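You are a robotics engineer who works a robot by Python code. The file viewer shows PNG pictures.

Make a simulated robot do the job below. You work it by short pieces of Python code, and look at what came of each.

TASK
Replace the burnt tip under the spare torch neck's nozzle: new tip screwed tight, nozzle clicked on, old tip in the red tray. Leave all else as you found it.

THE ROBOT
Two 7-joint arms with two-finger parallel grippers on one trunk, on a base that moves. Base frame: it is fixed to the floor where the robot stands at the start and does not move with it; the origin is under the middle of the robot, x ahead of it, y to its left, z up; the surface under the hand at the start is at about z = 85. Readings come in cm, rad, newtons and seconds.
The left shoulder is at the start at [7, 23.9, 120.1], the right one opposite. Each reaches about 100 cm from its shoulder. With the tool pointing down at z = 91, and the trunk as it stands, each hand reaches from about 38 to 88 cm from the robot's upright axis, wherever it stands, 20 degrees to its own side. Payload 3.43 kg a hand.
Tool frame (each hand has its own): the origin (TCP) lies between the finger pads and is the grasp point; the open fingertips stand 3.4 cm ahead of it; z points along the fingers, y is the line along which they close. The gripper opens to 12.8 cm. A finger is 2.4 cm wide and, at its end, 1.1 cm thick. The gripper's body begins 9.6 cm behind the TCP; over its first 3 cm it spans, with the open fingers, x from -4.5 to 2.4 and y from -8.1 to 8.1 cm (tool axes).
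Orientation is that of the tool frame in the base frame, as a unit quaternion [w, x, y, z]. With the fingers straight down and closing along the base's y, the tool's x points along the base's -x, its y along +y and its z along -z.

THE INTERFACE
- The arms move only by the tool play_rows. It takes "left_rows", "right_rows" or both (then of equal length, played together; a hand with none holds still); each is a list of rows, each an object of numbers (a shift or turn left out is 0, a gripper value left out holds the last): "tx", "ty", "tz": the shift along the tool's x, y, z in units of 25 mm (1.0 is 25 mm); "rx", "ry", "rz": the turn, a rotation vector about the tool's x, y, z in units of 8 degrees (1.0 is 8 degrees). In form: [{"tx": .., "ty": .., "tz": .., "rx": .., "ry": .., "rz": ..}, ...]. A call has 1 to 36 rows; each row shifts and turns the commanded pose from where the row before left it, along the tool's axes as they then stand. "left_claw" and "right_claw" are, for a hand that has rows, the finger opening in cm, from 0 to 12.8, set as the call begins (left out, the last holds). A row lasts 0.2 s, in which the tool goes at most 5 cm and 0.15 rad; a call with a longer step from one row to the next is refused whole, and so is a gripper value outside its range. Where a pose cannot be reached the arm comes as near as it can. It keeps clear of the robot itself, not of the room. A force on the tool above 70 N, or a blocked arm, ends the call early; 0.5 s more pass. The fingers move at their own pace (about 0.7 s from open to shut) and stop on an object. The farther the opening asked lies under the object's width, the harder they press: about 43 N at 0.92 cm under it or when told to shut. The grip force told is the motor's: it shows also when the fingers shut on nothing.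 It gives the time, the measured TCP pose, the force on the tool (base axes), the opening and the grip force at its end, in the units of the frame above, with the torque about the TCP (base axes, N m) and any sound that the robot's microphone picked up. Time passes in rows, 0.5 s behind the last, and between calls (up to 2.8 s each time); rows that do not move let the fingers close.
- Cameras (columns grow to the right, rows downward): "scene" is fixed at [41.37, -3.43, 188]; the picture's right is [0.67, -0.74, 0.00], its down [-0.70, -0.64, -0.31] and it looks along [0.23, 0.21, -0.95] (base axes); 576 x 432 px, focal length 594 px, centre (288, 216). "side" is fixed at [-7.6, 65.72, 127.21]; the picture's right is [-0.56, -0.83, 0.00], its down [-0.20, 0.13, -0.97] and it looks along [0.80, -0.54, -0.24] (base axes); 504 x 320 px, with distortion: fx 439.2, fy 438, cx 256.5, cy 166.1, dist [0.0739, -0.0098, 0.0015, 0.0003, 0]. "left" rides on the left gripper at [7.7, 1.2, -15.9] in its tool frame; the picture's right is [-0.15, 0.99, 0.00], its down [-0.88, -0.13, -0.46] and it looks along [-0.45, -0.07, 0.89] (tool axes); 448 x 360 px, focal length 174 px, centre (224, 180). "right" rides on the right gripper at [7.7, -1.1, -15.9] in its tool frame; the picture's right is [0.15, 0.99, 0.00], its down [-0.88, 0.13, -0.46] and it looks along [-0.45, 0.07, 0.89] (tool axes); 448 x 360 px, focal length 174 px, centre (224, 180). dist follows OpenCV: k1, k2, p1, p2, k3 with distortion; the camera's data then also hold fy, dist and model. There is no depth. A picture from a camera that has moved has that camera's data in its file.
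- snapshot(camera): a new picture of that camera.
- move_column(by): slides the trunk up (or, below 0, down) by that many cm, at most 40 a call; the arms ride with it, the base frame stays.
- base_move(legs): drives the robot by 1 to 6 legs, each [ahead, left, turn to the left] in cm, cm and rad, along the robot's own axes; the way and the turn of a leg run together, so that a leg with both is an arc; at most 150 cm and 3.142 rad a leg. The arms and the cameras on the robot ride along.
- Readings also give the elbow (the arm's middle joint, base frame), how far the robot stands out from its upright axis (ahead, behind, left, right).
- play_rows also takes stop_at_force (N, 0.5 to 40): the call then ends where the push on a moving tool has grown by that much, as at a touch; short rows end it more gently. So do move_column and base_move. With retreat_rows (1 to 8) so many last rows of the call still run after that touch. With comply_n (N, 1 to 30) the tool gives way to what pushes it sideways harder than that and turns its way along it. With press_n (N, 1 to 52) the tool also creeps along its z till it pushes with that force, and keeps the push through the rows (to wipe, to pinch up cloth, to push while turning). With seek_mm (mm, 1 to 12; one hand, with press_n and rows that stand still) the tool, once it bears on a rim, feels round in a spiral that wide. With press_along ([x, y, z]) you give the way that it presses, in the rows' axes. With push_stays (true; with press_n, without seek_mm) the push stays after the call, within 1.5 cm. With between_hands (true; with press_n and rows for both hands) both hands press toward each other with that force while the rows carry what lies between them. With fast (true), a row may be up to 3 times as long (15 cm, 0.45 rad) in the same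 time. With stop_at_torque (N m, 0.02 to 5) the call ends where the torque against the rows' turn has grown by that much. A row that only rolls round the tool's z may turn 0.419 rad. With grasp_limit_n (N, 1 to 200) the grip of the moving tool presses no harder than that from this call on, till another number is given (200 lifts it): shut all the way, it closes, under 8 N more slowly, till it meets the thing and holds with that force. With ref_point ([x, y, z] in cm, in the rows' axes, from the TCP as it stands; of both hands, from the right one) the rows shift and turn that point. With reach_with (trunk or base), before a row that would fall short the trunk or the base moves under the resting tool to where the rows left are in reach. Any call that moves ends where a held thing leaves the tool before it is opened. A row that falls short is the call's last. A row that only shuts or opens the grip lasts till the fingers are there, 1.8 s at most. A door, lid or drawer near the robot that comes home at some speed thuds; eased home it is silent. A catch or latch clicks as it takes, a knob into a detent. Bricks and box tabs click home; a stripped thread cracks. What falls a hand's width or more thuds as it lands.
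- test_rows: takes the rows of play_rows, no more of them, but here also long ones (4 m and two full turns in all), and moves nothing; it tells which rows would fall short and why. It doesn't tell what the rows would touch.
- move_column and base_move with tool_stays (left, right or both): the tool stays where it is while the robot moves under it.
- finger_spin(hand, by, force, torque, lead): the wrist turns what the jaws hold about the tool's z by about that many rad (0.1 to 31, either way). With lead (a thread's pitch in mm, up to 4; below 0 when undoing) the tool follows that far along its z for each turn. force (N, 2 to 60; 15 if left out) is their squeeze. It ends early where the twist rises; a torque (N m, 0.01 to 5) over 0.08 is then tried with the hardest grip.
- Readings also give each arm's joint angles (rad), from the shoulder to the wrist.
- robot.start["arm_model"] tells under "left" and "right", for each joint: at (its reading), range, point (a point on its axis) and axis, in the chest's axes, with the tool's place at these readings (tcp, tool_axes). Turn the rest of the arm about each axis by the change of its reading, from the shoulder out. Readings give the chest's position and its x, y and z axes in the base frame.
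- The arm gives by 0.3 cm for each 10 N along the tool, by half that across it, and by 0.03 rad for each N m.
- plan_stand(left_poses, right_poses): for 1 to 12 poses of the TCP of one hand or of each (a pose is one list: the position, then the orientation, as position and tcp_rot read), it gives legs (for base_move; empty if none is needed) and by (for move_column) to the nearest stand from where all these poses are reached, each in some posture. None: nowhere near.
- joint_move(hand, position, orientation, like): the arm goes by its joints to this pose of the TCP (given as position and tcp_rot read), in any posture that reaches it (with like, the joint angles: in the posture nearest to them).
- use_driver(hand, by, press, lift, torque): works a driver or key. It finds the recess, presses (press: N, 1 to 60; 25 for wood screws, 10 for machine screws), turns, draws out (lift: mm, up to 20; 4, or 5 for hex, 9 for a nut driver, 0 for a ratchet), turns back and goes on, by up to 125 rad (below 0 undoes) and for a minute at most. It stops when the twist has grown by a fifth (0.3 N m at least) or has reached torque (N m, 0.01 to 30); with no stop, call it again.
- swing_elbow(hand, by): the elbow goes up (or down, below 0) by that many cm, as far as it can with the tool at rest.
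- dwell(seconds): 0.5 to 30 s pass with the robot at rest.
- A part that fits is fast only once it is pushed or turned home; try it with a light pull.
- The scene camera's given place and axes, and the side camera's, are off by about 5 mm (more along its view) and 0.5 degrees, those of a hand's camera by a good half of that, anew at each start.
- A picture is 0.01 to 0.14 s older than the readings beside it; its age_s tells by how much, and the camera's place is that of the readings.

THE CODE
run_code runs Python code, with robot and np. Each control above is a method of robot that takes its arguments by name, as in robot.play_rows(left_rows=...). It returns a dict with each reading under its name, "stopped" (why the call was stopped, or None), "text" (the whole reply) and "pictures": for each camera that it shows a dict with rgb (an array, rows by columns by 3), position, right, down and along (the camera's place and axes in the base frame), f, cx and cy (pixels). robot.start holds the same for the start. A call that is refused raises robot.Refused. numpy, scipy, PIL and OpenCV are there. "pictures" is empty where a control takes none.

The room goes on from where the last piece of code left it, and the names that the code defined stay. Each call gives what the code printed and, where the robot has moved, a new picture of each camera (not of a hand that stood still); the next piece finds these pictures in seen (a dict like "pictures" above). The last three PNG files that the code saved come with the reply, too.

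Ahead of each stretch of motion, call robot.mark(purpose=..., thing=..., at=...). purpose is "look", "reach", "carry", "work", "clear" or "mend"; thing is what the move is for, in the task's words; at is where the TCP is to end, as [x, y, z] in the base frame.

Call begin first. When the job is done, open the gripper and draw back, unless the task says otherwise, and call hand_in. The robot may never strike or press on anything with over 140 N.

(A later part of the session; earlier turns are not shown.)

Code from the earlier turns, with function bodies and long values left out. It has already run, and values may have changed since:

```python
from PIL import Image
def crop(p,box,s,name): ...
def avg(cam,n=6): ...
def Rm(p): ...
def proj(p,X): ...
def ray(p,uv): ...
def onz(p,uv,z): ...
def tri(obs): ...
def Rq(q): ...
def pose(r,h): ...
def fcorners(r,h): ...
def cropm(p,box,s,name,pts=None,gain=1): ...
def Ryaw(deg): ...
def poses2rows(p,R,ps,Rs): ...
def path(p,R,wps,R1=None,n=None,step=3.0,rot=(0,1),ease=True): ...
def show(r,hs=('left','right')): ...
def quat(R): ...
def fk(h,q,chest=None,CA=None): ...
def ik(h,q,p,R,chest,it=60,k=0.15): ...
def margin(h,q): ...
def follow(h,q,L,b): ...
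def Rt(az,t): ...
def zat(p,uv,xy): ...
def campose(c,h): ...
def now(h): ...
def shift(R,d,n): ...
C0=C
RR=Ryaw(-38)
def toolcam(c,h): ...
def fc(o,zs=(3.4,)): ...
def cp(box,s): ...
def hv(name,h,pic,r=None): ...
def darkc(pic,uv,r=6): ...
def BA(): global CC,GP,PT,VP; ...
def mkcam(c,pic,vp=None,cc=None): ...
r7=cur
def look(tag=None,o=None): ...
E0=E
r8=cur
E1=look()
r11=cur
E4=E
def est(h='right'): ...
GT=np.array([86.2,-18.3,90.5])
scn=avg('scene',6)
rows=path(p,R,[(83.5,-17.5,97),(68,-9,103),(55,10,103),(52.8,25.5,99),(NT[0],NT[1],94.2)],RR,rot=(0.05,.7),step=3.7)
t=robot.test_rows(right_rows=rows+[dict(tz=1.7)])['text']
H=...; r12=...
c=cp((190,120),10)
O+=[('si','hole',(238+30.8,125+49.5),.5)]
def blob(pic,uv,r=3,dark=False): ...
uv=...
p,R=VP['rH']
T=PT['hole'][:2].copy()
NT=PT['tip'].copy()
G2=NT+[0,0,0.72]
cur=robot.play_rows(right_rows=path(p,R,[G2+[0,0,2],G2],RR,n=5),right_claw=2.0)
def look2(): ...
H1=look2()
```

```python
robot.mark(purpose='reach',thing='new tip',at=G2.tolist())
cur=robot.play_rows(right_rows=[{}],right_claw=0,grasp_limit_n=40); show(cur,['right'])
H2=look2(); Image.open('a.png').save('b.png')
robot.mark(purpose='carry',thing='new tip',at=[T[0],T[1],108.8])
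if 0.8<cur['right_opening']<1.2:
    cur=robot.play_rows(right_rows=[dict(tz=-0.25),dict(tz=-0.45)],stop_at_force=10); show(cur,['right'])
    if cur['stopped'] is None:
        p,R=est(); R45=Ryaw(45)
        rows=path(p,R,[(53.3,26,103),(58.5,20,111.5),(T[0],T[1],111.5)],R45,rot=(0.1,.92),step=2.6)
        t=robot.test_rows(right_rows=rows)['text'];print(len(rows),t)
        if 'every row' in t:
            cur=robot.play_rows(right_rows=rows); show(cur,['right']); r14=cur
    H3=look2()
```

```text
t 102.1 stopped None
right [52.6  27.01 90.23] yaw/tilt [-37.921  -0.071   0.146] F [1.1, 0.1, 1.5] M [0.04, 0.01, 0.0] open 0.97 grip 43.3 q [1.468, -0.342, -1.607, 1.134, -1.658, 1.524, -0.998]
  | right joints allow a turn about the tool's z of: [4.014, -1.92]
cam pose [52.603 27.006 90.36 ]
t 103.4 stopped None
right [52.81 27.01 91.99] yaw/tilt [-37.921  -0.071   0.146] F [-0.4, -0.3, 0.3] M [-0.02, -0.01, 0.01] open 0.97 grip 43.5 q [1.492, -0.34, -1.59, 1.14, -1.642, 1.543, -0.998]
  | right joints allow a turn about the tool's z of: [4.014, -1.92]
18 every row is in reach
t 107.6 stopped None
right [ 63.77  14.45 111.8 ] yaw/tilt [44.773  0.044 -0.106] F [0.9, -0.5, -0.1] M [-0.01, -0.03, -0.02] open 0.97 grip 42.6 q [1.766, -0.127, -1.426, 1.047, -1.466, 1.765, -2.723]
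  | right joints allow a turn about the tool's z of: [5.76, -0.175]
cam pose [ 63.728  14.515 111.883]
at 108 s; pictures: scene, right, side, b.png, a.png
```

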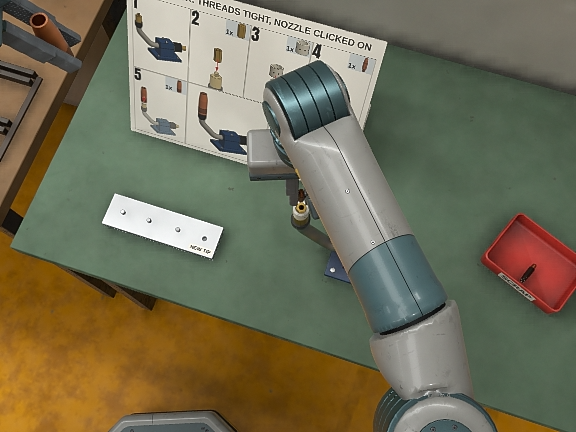

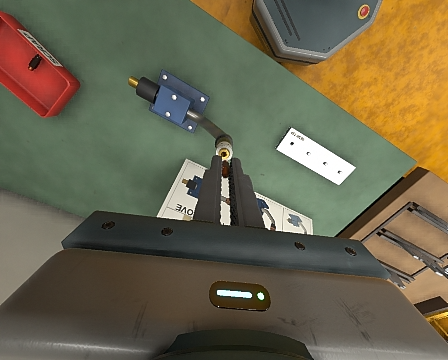

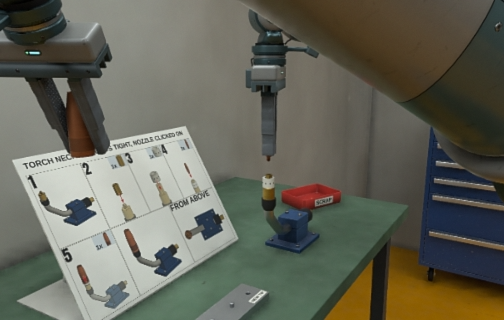

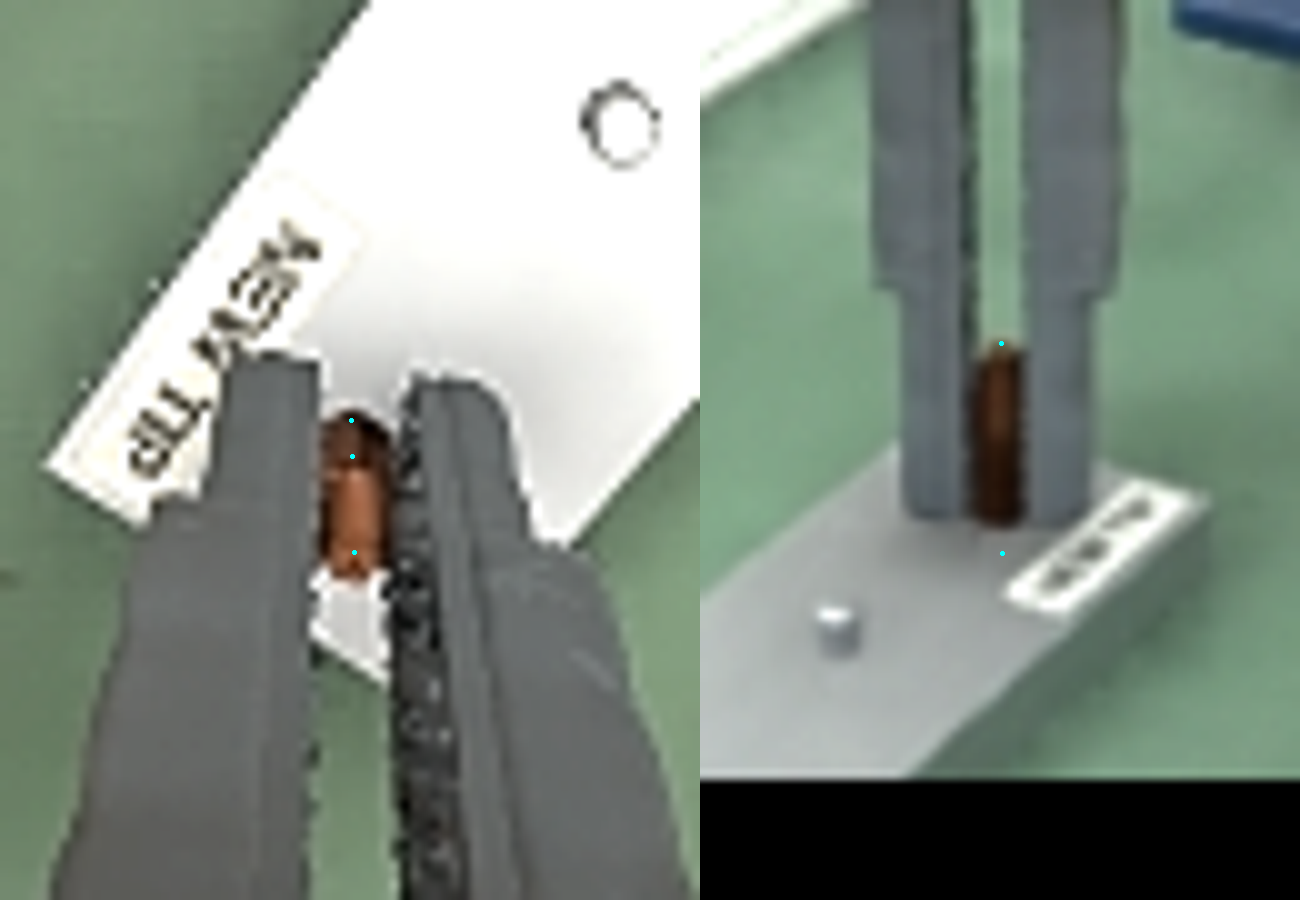

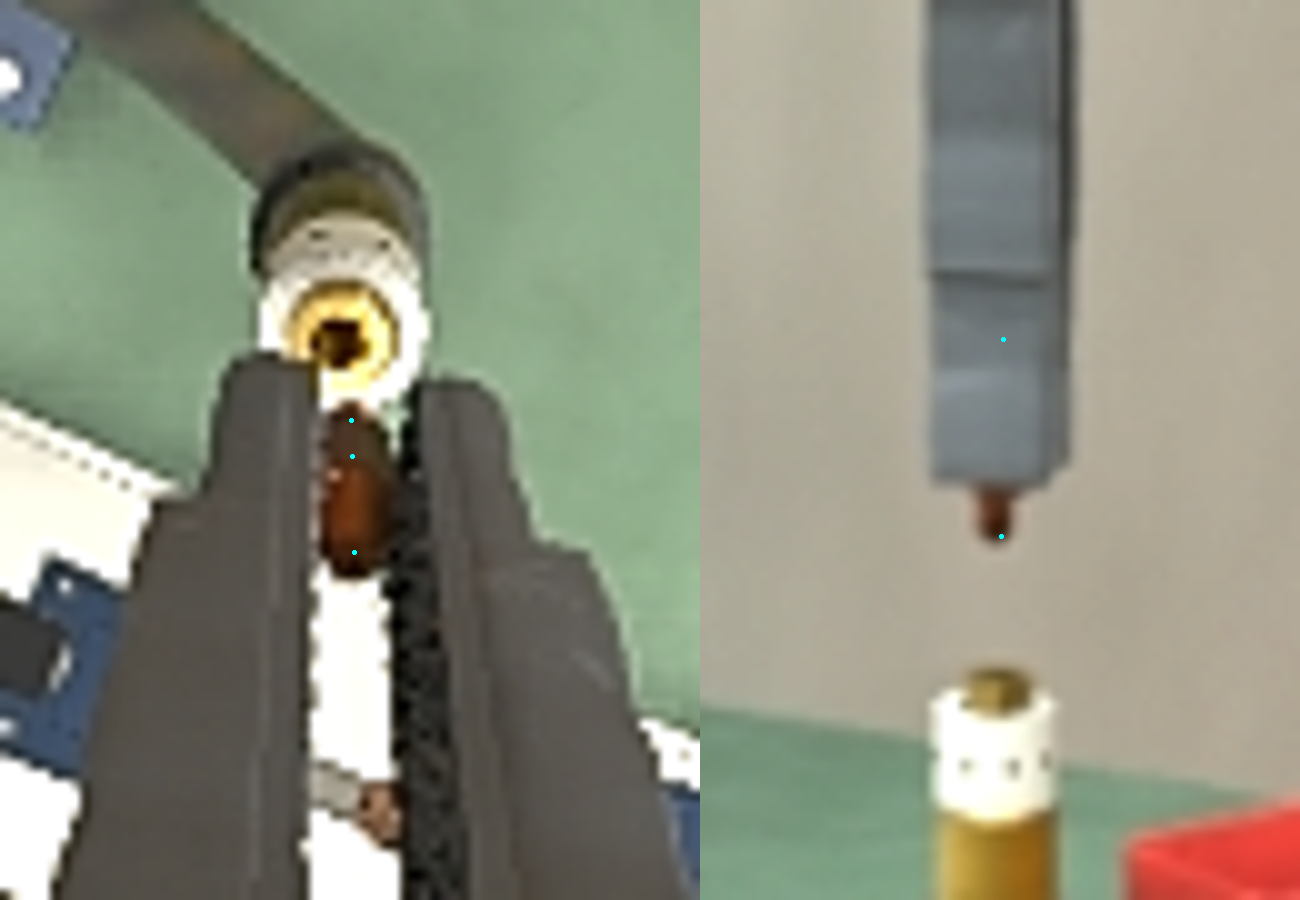

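```python
def colc(pic,v0,v1,u0,u1):
    g=pic['rgb'].astype(float)[v0:v1,u0:u1,2].mean(0); bg=np.linspace(g[:2].mean(),g[-2:].mean(),len(g)); w=np.clip(bg-g-0.15*(bg-g).max(),0,None); return u0+.5+(w*np.arange(len(g))).sum()/w.sum()
sm=mkcam('side',H3['side'])
ut=colc(H3['side'],158,160,261,277); print('thread col',ut,'old',colc(E4['side'],158,160,261,277),'seated old',colc(C0['side'],163,172,261,277),'axis',proj(sm,[[*T,107.2],[*T,105.5],[*T,104]]))
tc=mkcam('right',H3['right'],(np.zeros(3),np.eye(3))); p,R=est()
uv=blob(H3['right'],(224,154.2),3,True); d=ray(tc,uv); zt=p[2]-PT['hole'][2]; ht=tc['position']+d*(zt-tc['position'][2])/d[2]; print(uv,'hole in tool',ht,'by readings',R.T@(PT['hole']-p))
```

```text
thread col 268.57601299577027 old 268.9220989135506 seated old 268.9358158914808 axis [[268.869 159.918]
 [268.829 167.927]
 [268.794 174.936]]
(np.float64(223.53197547087166), np.float64(154.57869762009054)) hole in tool [-0.104 -0.203  7.756] by readings [-0.083 -0.064  7.756]
at 108 s; pictures: none, as the robot has not moved
```

```python
G3=np.array([p[0]+0.035,p[1]-0.12,109.3])
robot.mark(purpose='carry',thing='new tip',at=[G3[0],G3[1],108.6])
cur=robot.play_rows(right_rows=path(p,R,[G3+[0,0,1.2],G3],R45,n=5)); show(cur,['right']); r15=cur
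H4=look()
print(colc(H4['side'],169,171,261,277))
```

```text
t 109.1 stopped None
right [ 63.76  14.5  109.33] yaw/tilt [45.178  0.044 -0.106] F [0.1, -0.5, 0.3] M [0.0, -0.01, 0.0] open 0.97 grip 43.0 q [1.731, -0.117, -1.445, 1.079, -1.485, 1.737, -2.719]
  | right joints allow a turn about the tool's z of: [5.76, -0.175]
cam pose [ 63.802  14.471 109.27 ]
268.8046089082861
at 109 s; pictures: scene, right, side, a.png
```

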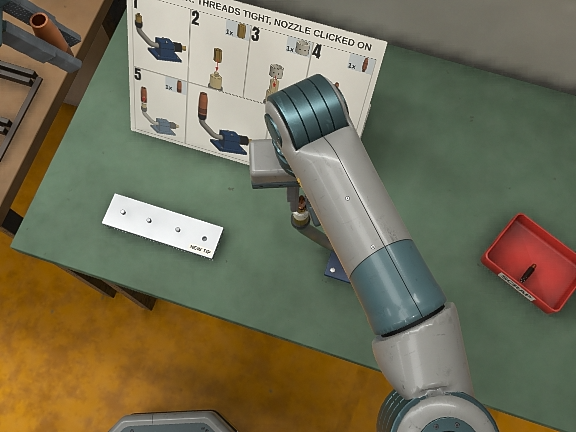

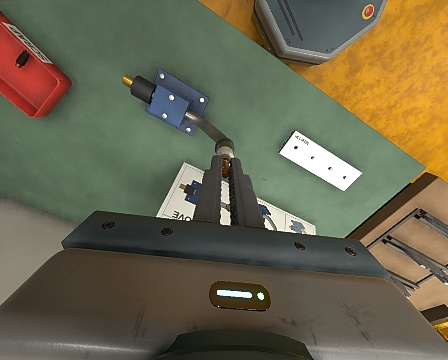

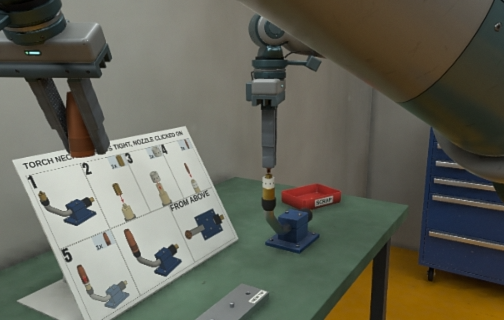

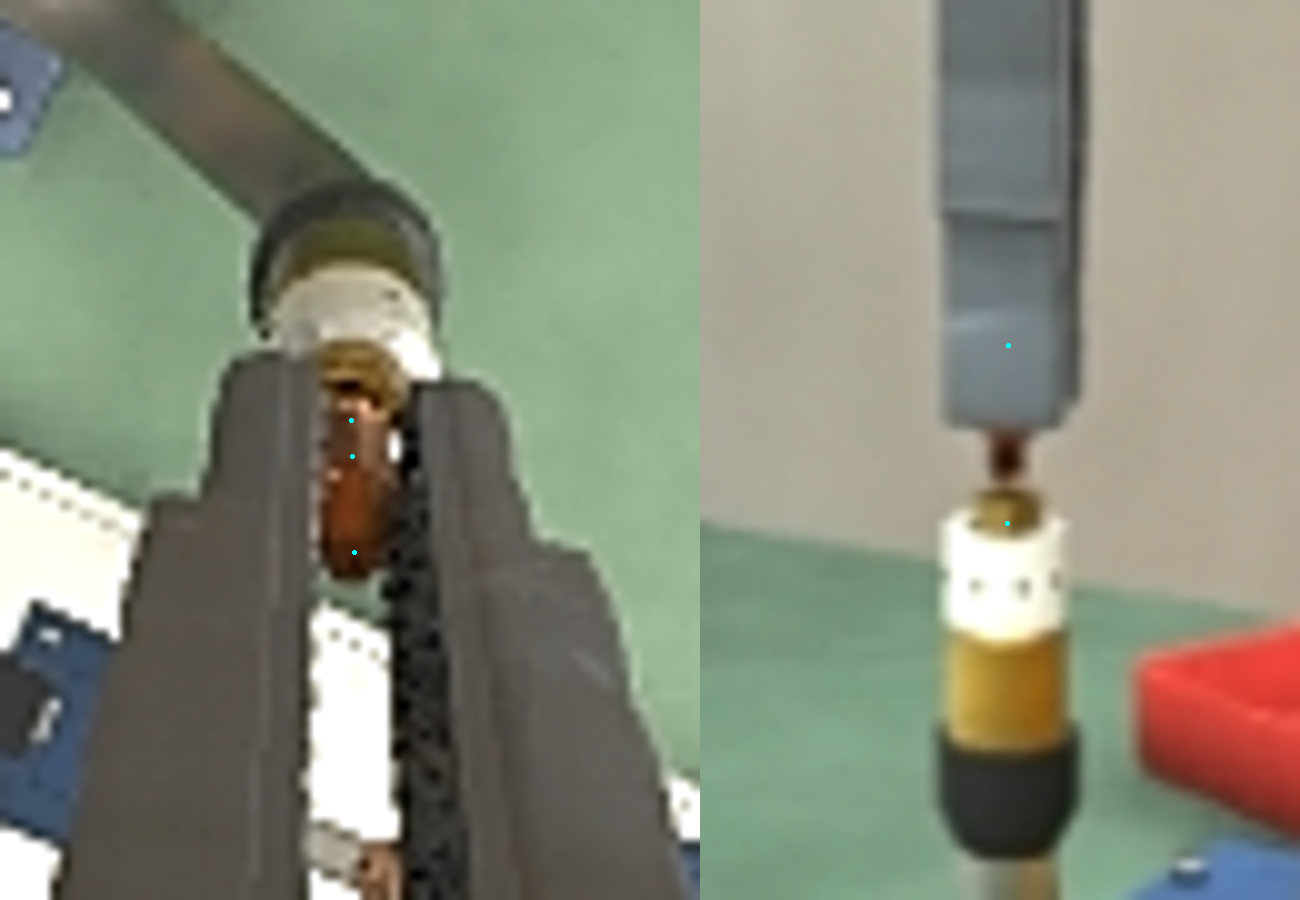

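```python
robot.mark(purpose='work',thing='new tip',at=[G3[0],G3[1],108.0])
rows=[dict(tx=.025/2.5,ty=-.05/2.5,tz=.15/2.5)]+[dict(tz=.1/2.5)]*9
cur=robot.play_rows(right_rows=rows,stop_at_force=4); show(cur,['right']); r16=cur
H5=look()
```

```text
t 111.4 stopped stopped in row 9 (right hand): the force on the tool changed by as much as was asked; the commanded pose now lies on the row's line, as far along as the tool got
right [ 63.92  14.35 108.58] yaw/tilt [45.178  0.044 -0.106] F [0.4, 1.0, 0.4] M [0.02, 0.0, 0.02] open 0.97 grip 42.8 q [1.721, -0.113, -1.45, 1.086, -1.491, 1.728, -2.717]
  | right joints allow a turn about the tool's z of: [5.76, -0.175]
  | stopped in row 9 (right hand): the force on the tool changed by as much as was asked; the commanded pose now lies on the row's line, as far along as the tool got
cam pose [ 63.828  14.301 108.686]
at 111 s; pictures: scene, right, side, a.png
```

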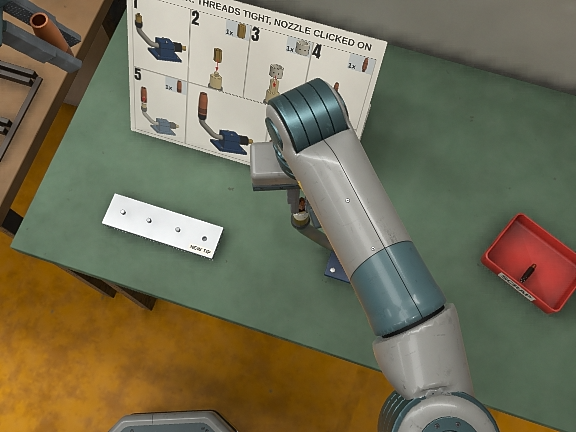

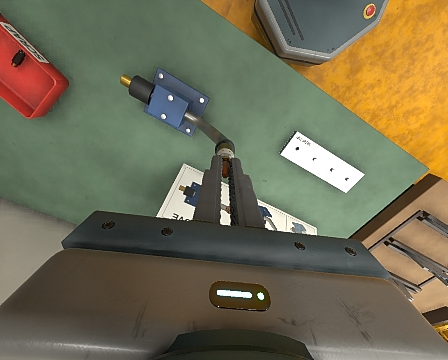

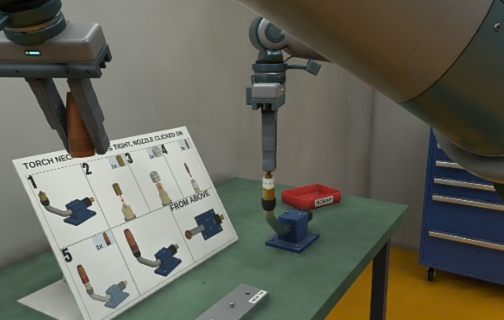

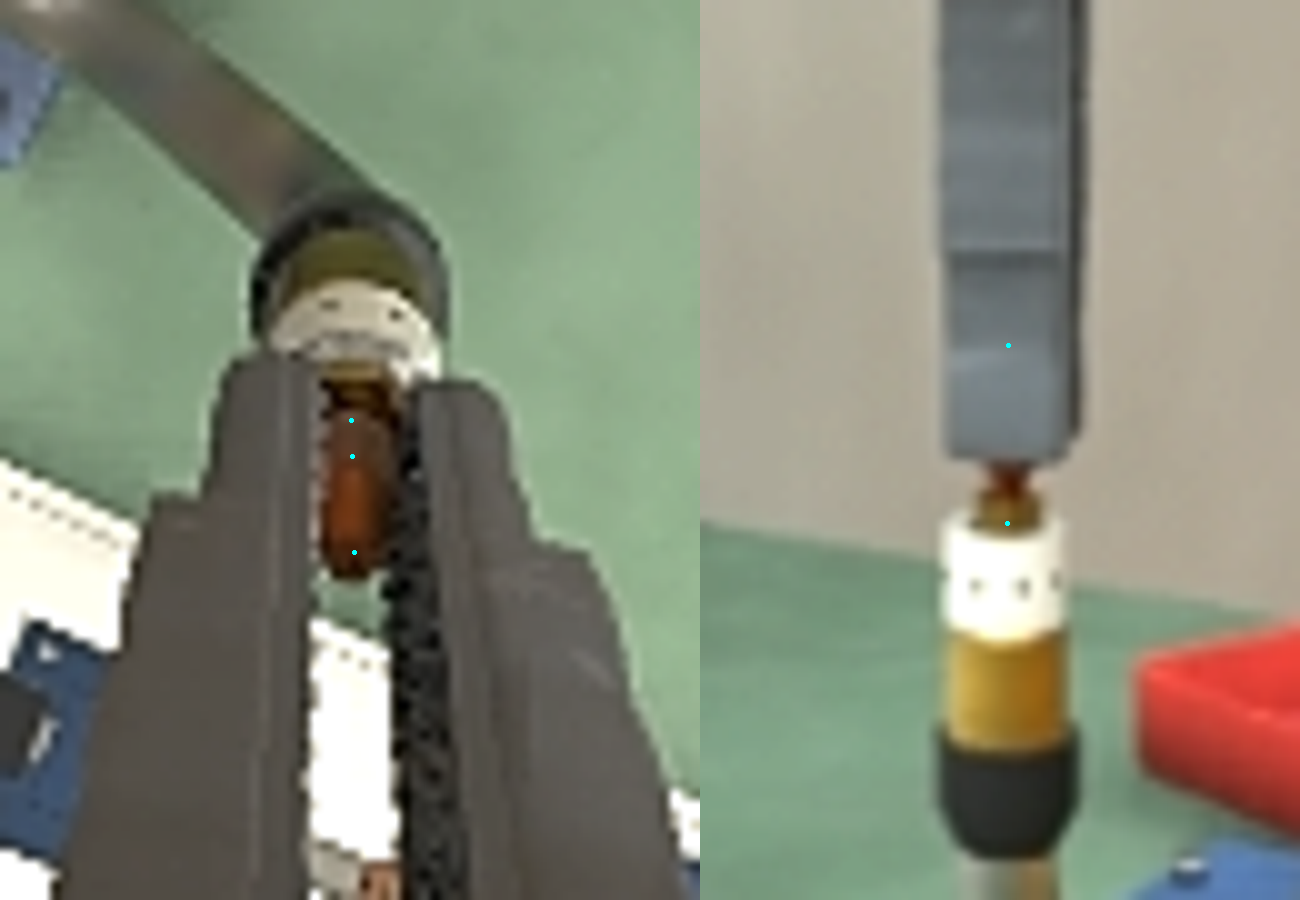

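```python
robot.mark(purpose='work',thing='new tip',at=[T[0],T[1],108.0])
rows=[{},{}]+[dict(rz=x) for x in [0.7,1.4,2]+[2.5]*13+[1.8,0.9]]+[{},{}]
try:
    cur=robot.play_rows(right_rows=rows,press_n=4,stop_at_torque=0.15,ref_point=[-0.06,0,0]); show(cur,['right']); r17=cur
    H6=look()
except robot.Refused as e: print('refused',e)
```

```text
t 116.5 stopped None
right [ 63.91  14.38 108.4 ] yaw/tilt [90.891  0.003 -0.324] F [1.4, 1.3, 3.4] M [0.06, -0.01, 0.01] open 0.97 grip 42.5 q [1.843, -0.112, -1.676, 1.086, -1.276, 1.574, 2.74]
  | right joints allow a turn about the tool's z of: [0.349, -5.76]
cam pose [ 63.927  14.351 108.518]
at 117 s; pictures: scene, right, side, a.png
```

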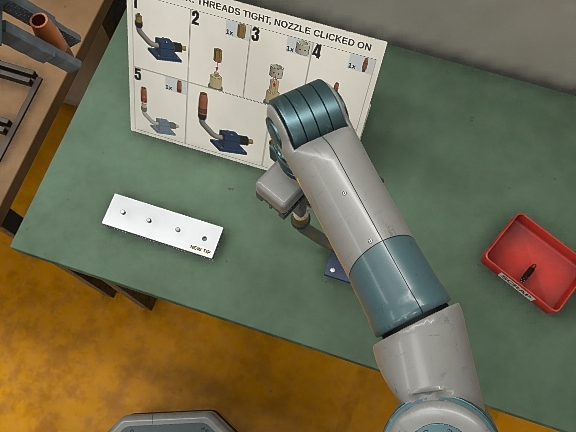

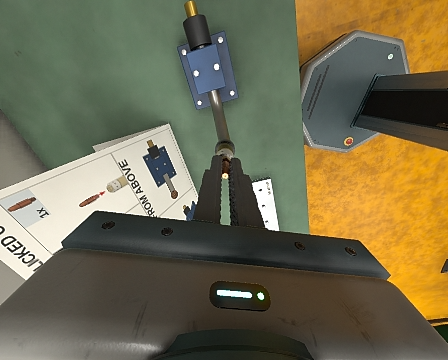

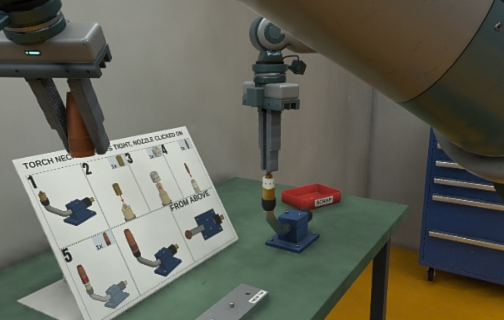

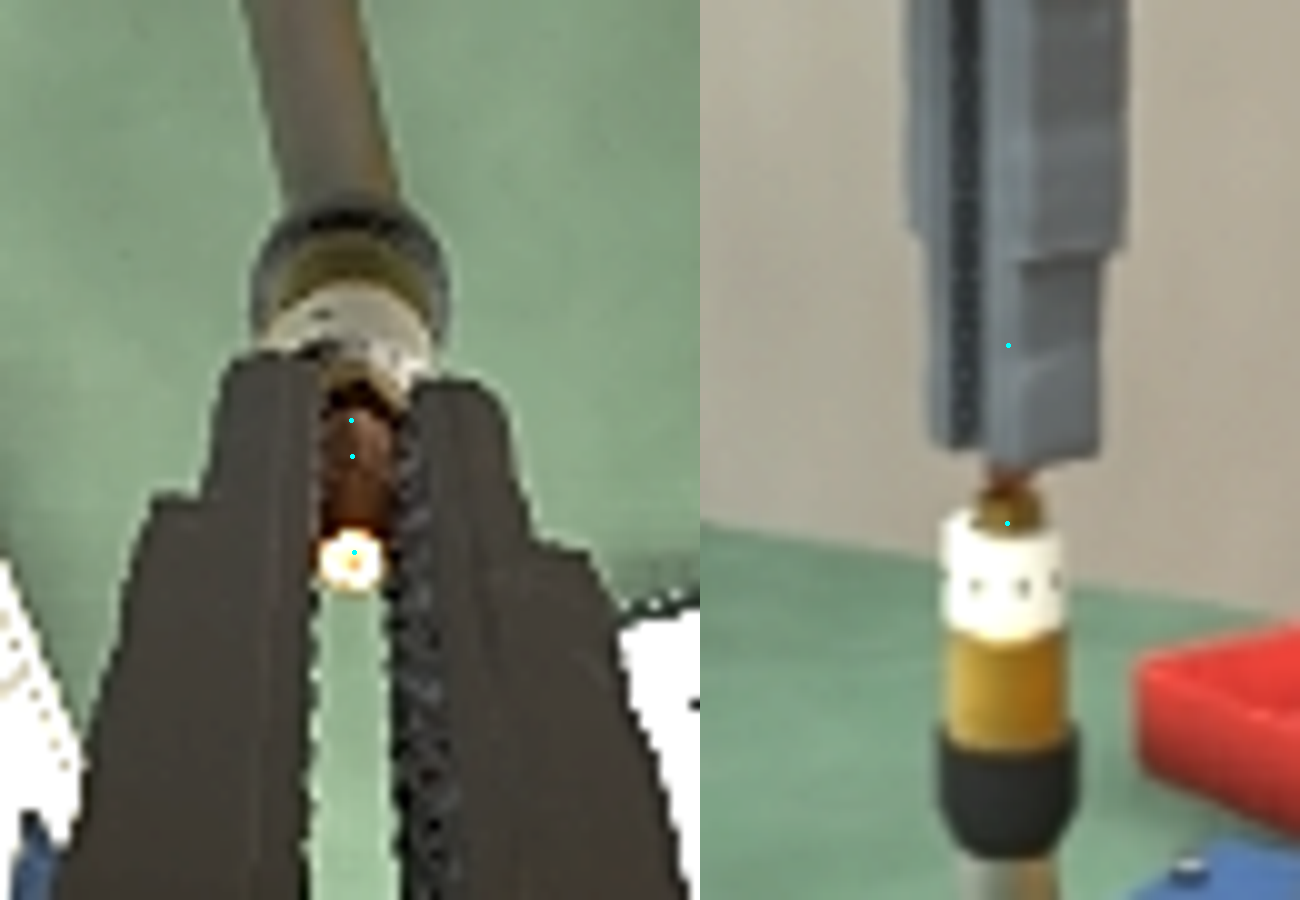

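```python
robot.mark(purpose='work',thing='new tip',at=[T[0],T[1],108.0])
cur=robot.finger_spin(hand='right',by=28,force=15,lead=1.25,torque=0.3); show(cur,['right']); r18=cur
H7=look()
```

```text
t 181.7 stopped it turns too hard, or the strokes slip, at about 0.19 N m
right [ 63.84  14.48 107.86] yaw/tilt [-119.076   -0.43     0.279] F [-0.2, 0.6, 0.5] M [-0.01, -0.02, 0.02] open 1.73 grip 0.0 q [1.754, -0.117, -1.531, 1.073, -1.422, 1.679, 0.138]
  | fingers rolled: 21.258
  | strokes: 11
  | stopped: it turns too hard, or the strokes slip, at about 0.19 N m
cam pose [ 63.937  14.424 108.   ]
at 182 s; pictures: scene, right, side, a.png
```

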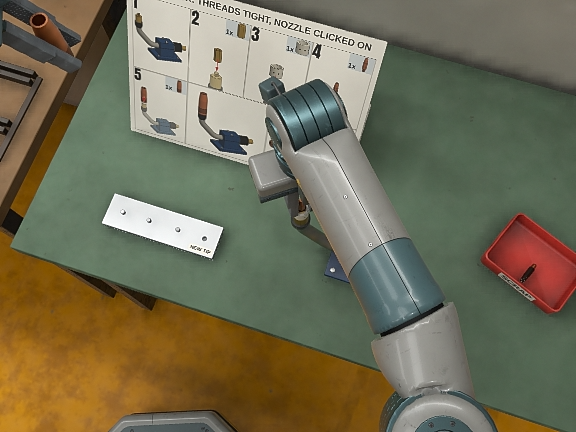

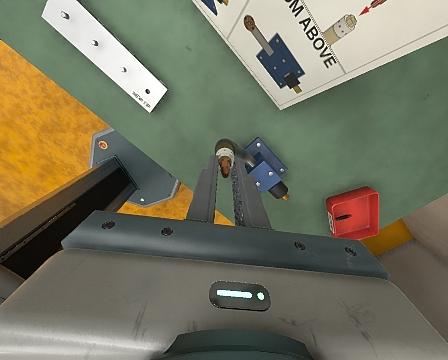

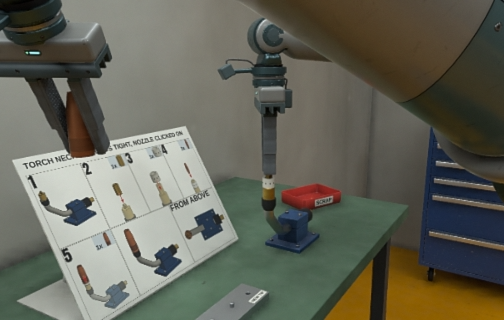

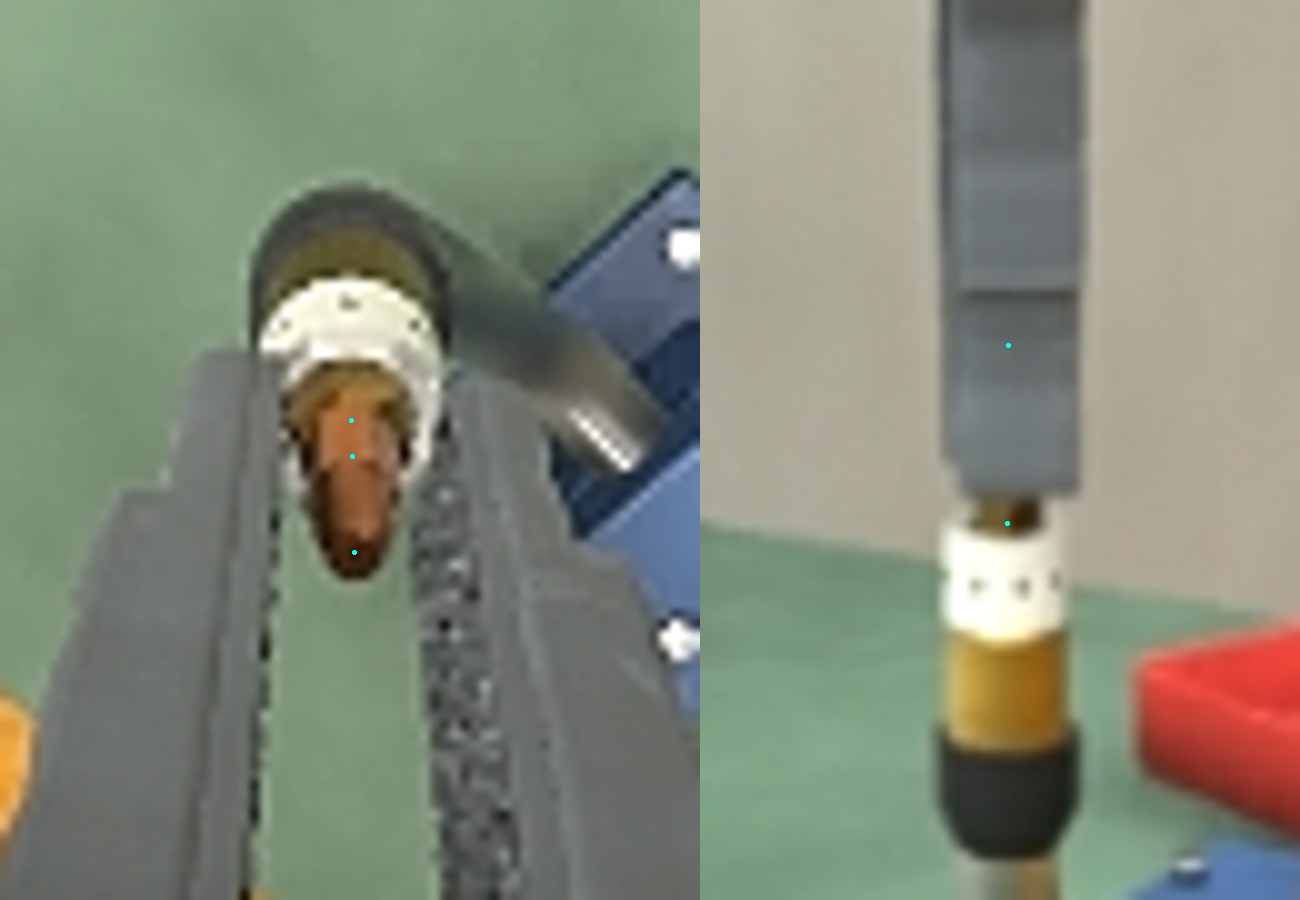

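```python
robot.mark(purpose='work',thing='new tip',at=[T[0],T[1],107.9])
cur=robot.play_rows(right_rows=[{},{},{}]+[dict(rz=0.5)]*6+[{},{},{}],right_claw=0,grasp_limit_n=200,stop_at_torque=0.3); show(cur,['right']); r19=cur
H8=look()
```

```text
t 185.4 stopped None
right [ 63.83  14.49 107.88] yaw/tilt [-143.022   -0.399    0.108] F [0.9, 0.7, -2.0] M [-0.04, 0.09, -0.05] open 0.94 grip 42.6 q [1.763, -0.113, -1.546, 1.08, -1.407, 1.665, 0.56]
  | right joints allow a turn about the tool's z of: [2.443, -3.491]
cam pose [ 63.851  14.627 107.978]
at 185 s; pictures: scene, right, side, a.png
```

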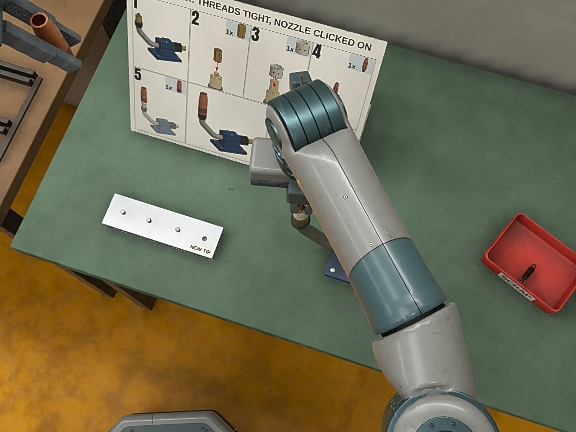

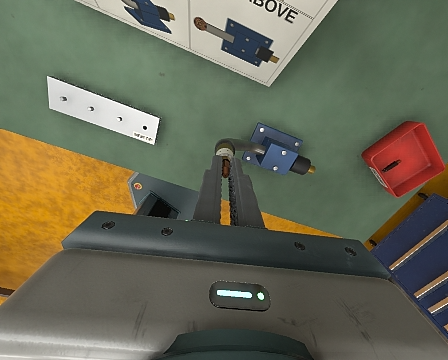

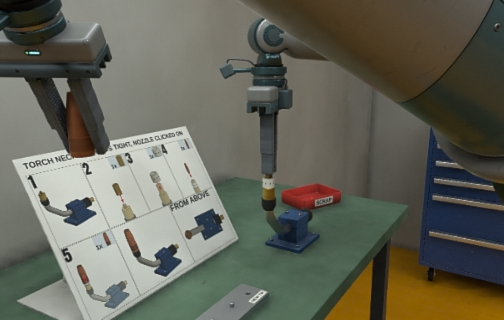

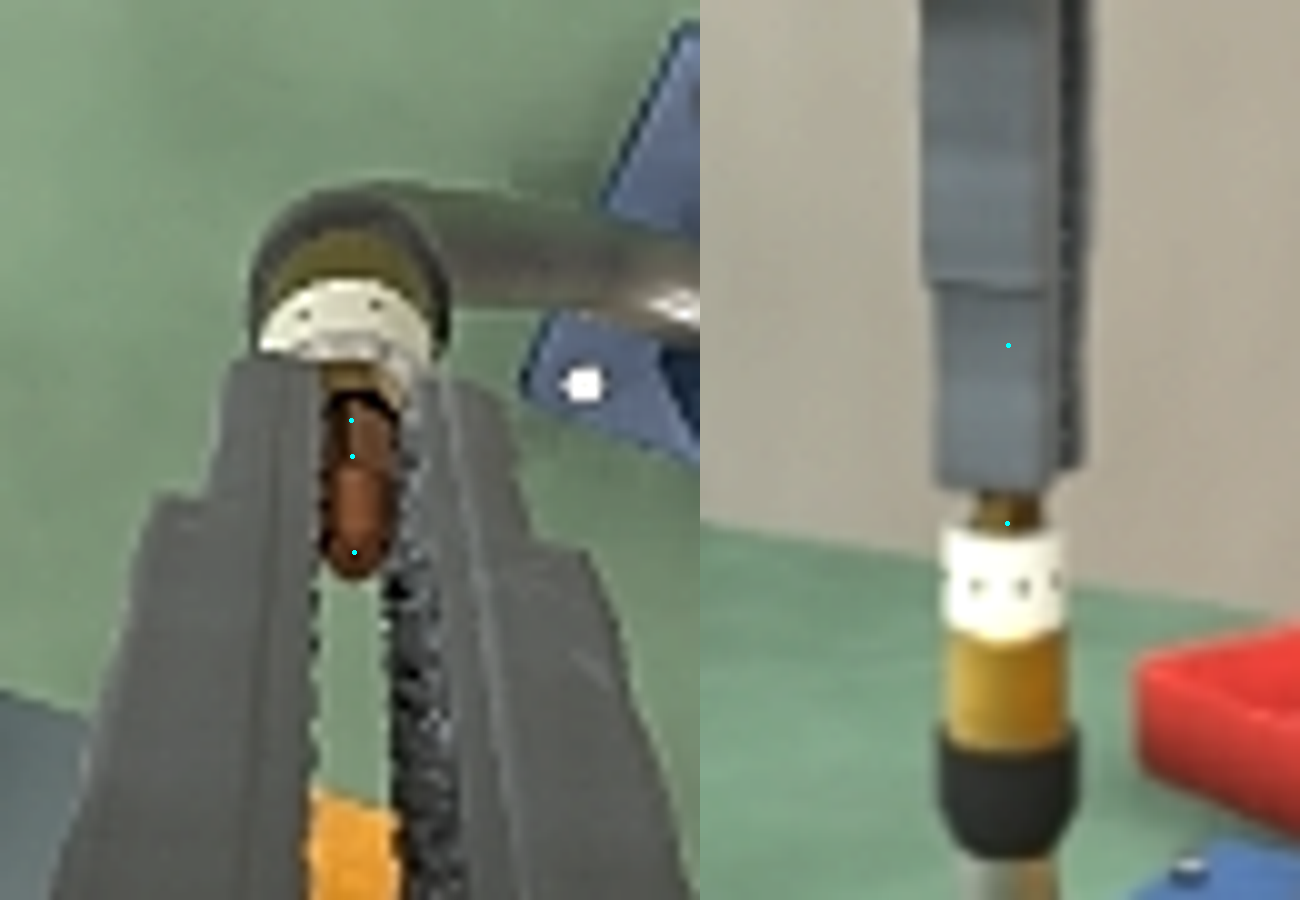

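```python
ims=[cropm(x['right'],(214,152,236,182),16,None,None,1.3) for x in (H1,H2,H7,H8)]
robot.mark(purpose='work',thing='new tip',at=[T[0],T[1],107.9])
cur=robot.play_rows(right_rows=[dict(rz=0.25)]*4,stop_at_torque=0.3); show(cur,['right']); r20=cur
H9=look()
ims.append(cropm(H9['right'],(214,152,236,182),16,None,None,1.3))
im=Image.new('RGB',(sum(i.width for i in ims),ims[0].height))
for k,i in enumerate(ims): im.paste(i,(k*i.width,0))
im.save('b.png')
```

```text
t 186.6 stopped None
right [ 63.83  14.48 107.89] yaw/tilt [-151.177   -0.111   -0.029] F [0.8, -0.7, -0.2] M [0.02, 0.0, -0.06] open 0.91 grip 43.0 q [1.765, -0.112, -1.55, 1.084, -1.401, 1.658, 0.7]
  | right joints allow a turn about the tool's z of: [2.269, -3.665]
cam pose [ 63.882  14.405 107.962]
at 187 s; pictures: scene, right, side, a.png, b.png
```

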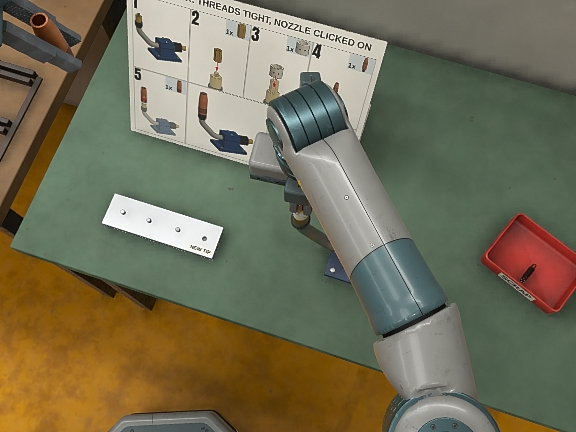

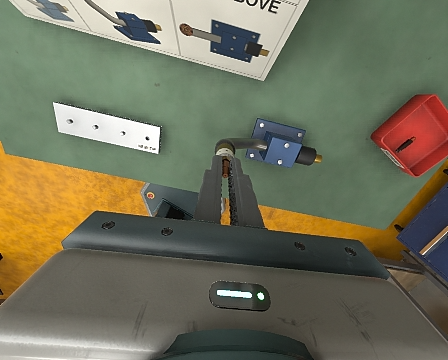

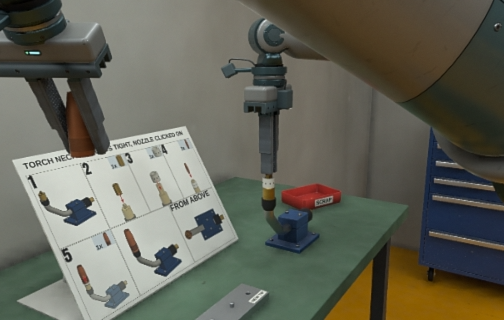

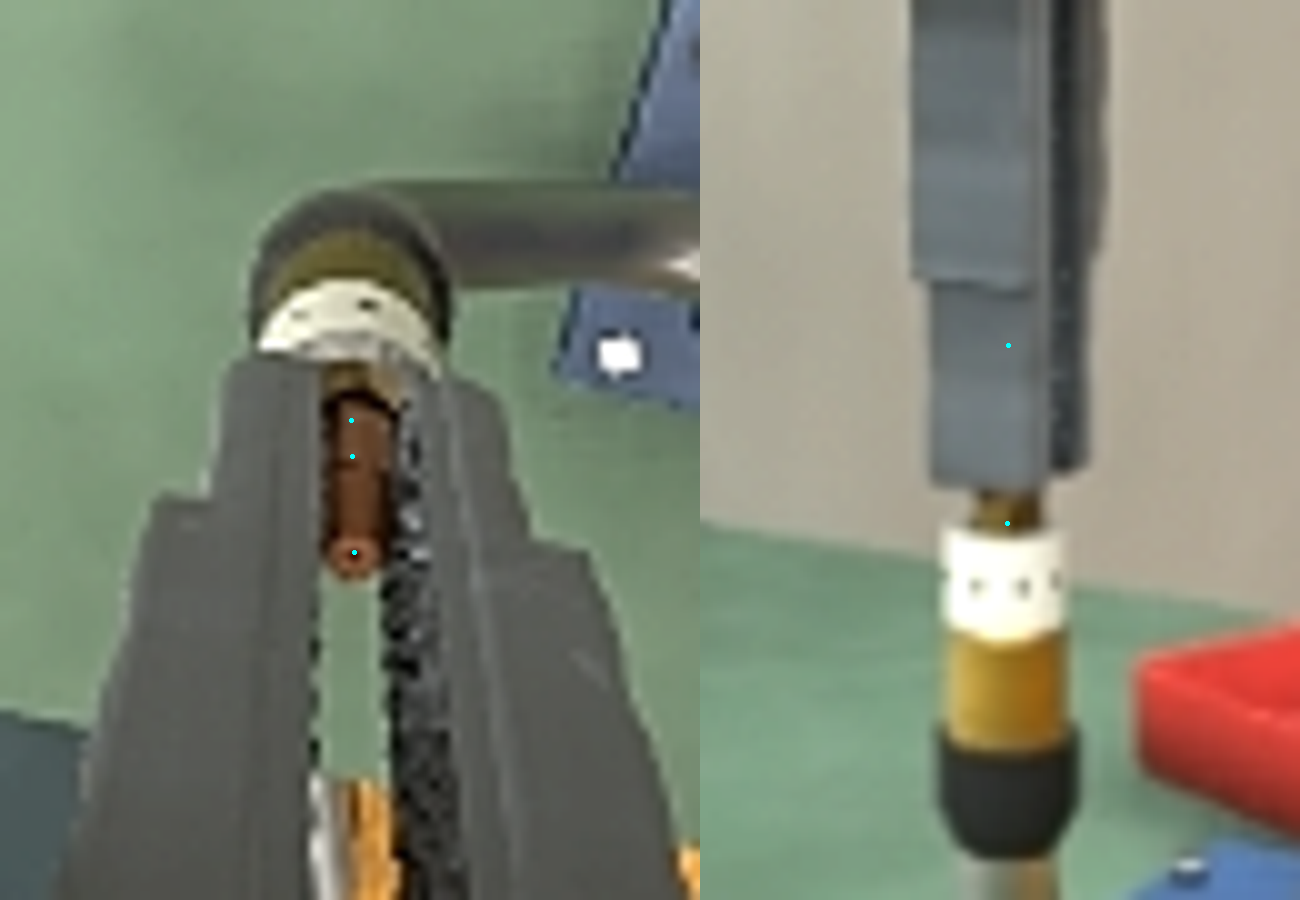

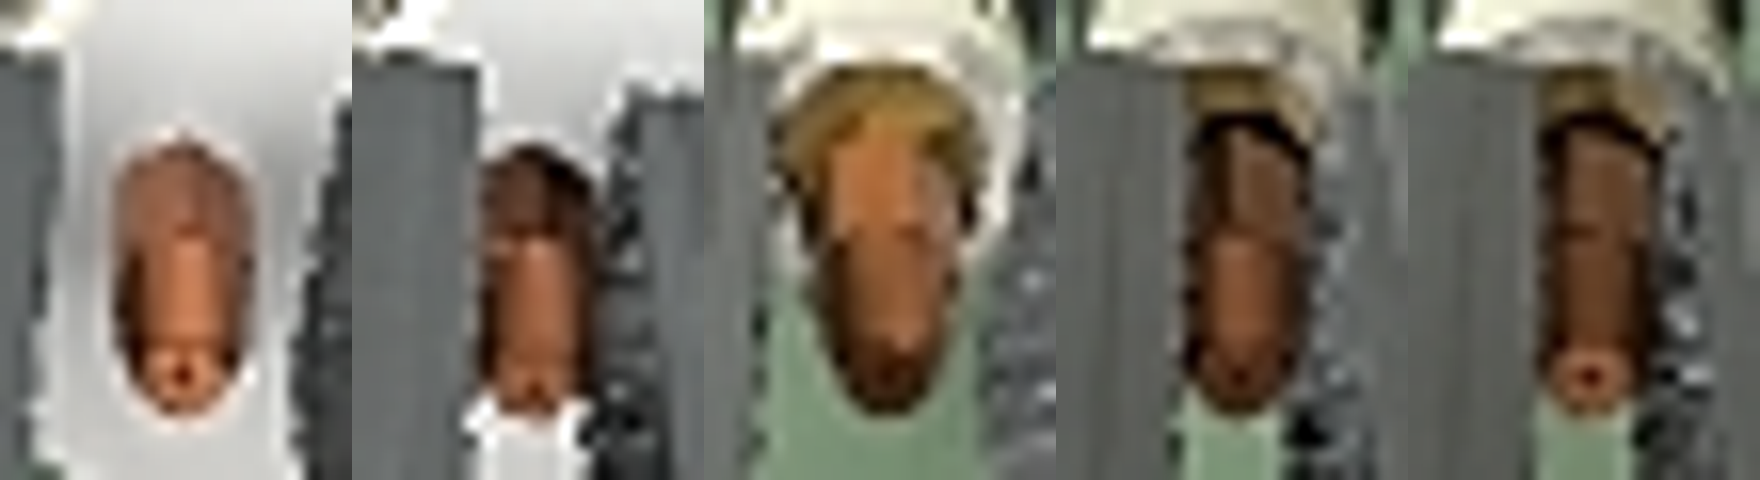

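```python
robot.mark(purpose='work',thing='new tip',at=[T[0],T[1],107.9])
cur=robot.play_rows(right_rows=[dict(rz=0.2)]*20,stop_at_torque=0.25); show(cur,['right']); r21=cur
H10=look()
ims=ims[2:]+[cropm(H10['right'],(214,152,236,182),16,None,None,1.3)]
im=Image.new('RGB',(sum(i.width for i in ims),ims[0].height))
for k,i in enumerate(ims): im.paste(i,(k*i.width,0))
im.save('b.png')
```

```text
t 189.3 stopped stopped in row 10 (right hand): the torque grew by the amount asked; the commanded pose is now the measured one
right [ 63.83  14.5  107.89] yaw/tilt [-165.865   -0.497    0.285] F [0.8, 0.2, 0.1] M [0.07, 0.05, 0.02] open 0.88 grip 42.7 q [1.772, -0.117, -1.564, 1.072, -1.388, 1.656, 0.951]
  | right joints allow a turn about the tool's z of: [2.094, -3.84]
  | stopped in row 10 (right hand): the torque grew by the amount asked; the commanded pose is now the measured one
cam pose [ 63.859  14.57  107.939]
at 189 s; pictures: scene, right, side, a.png, b.png
```

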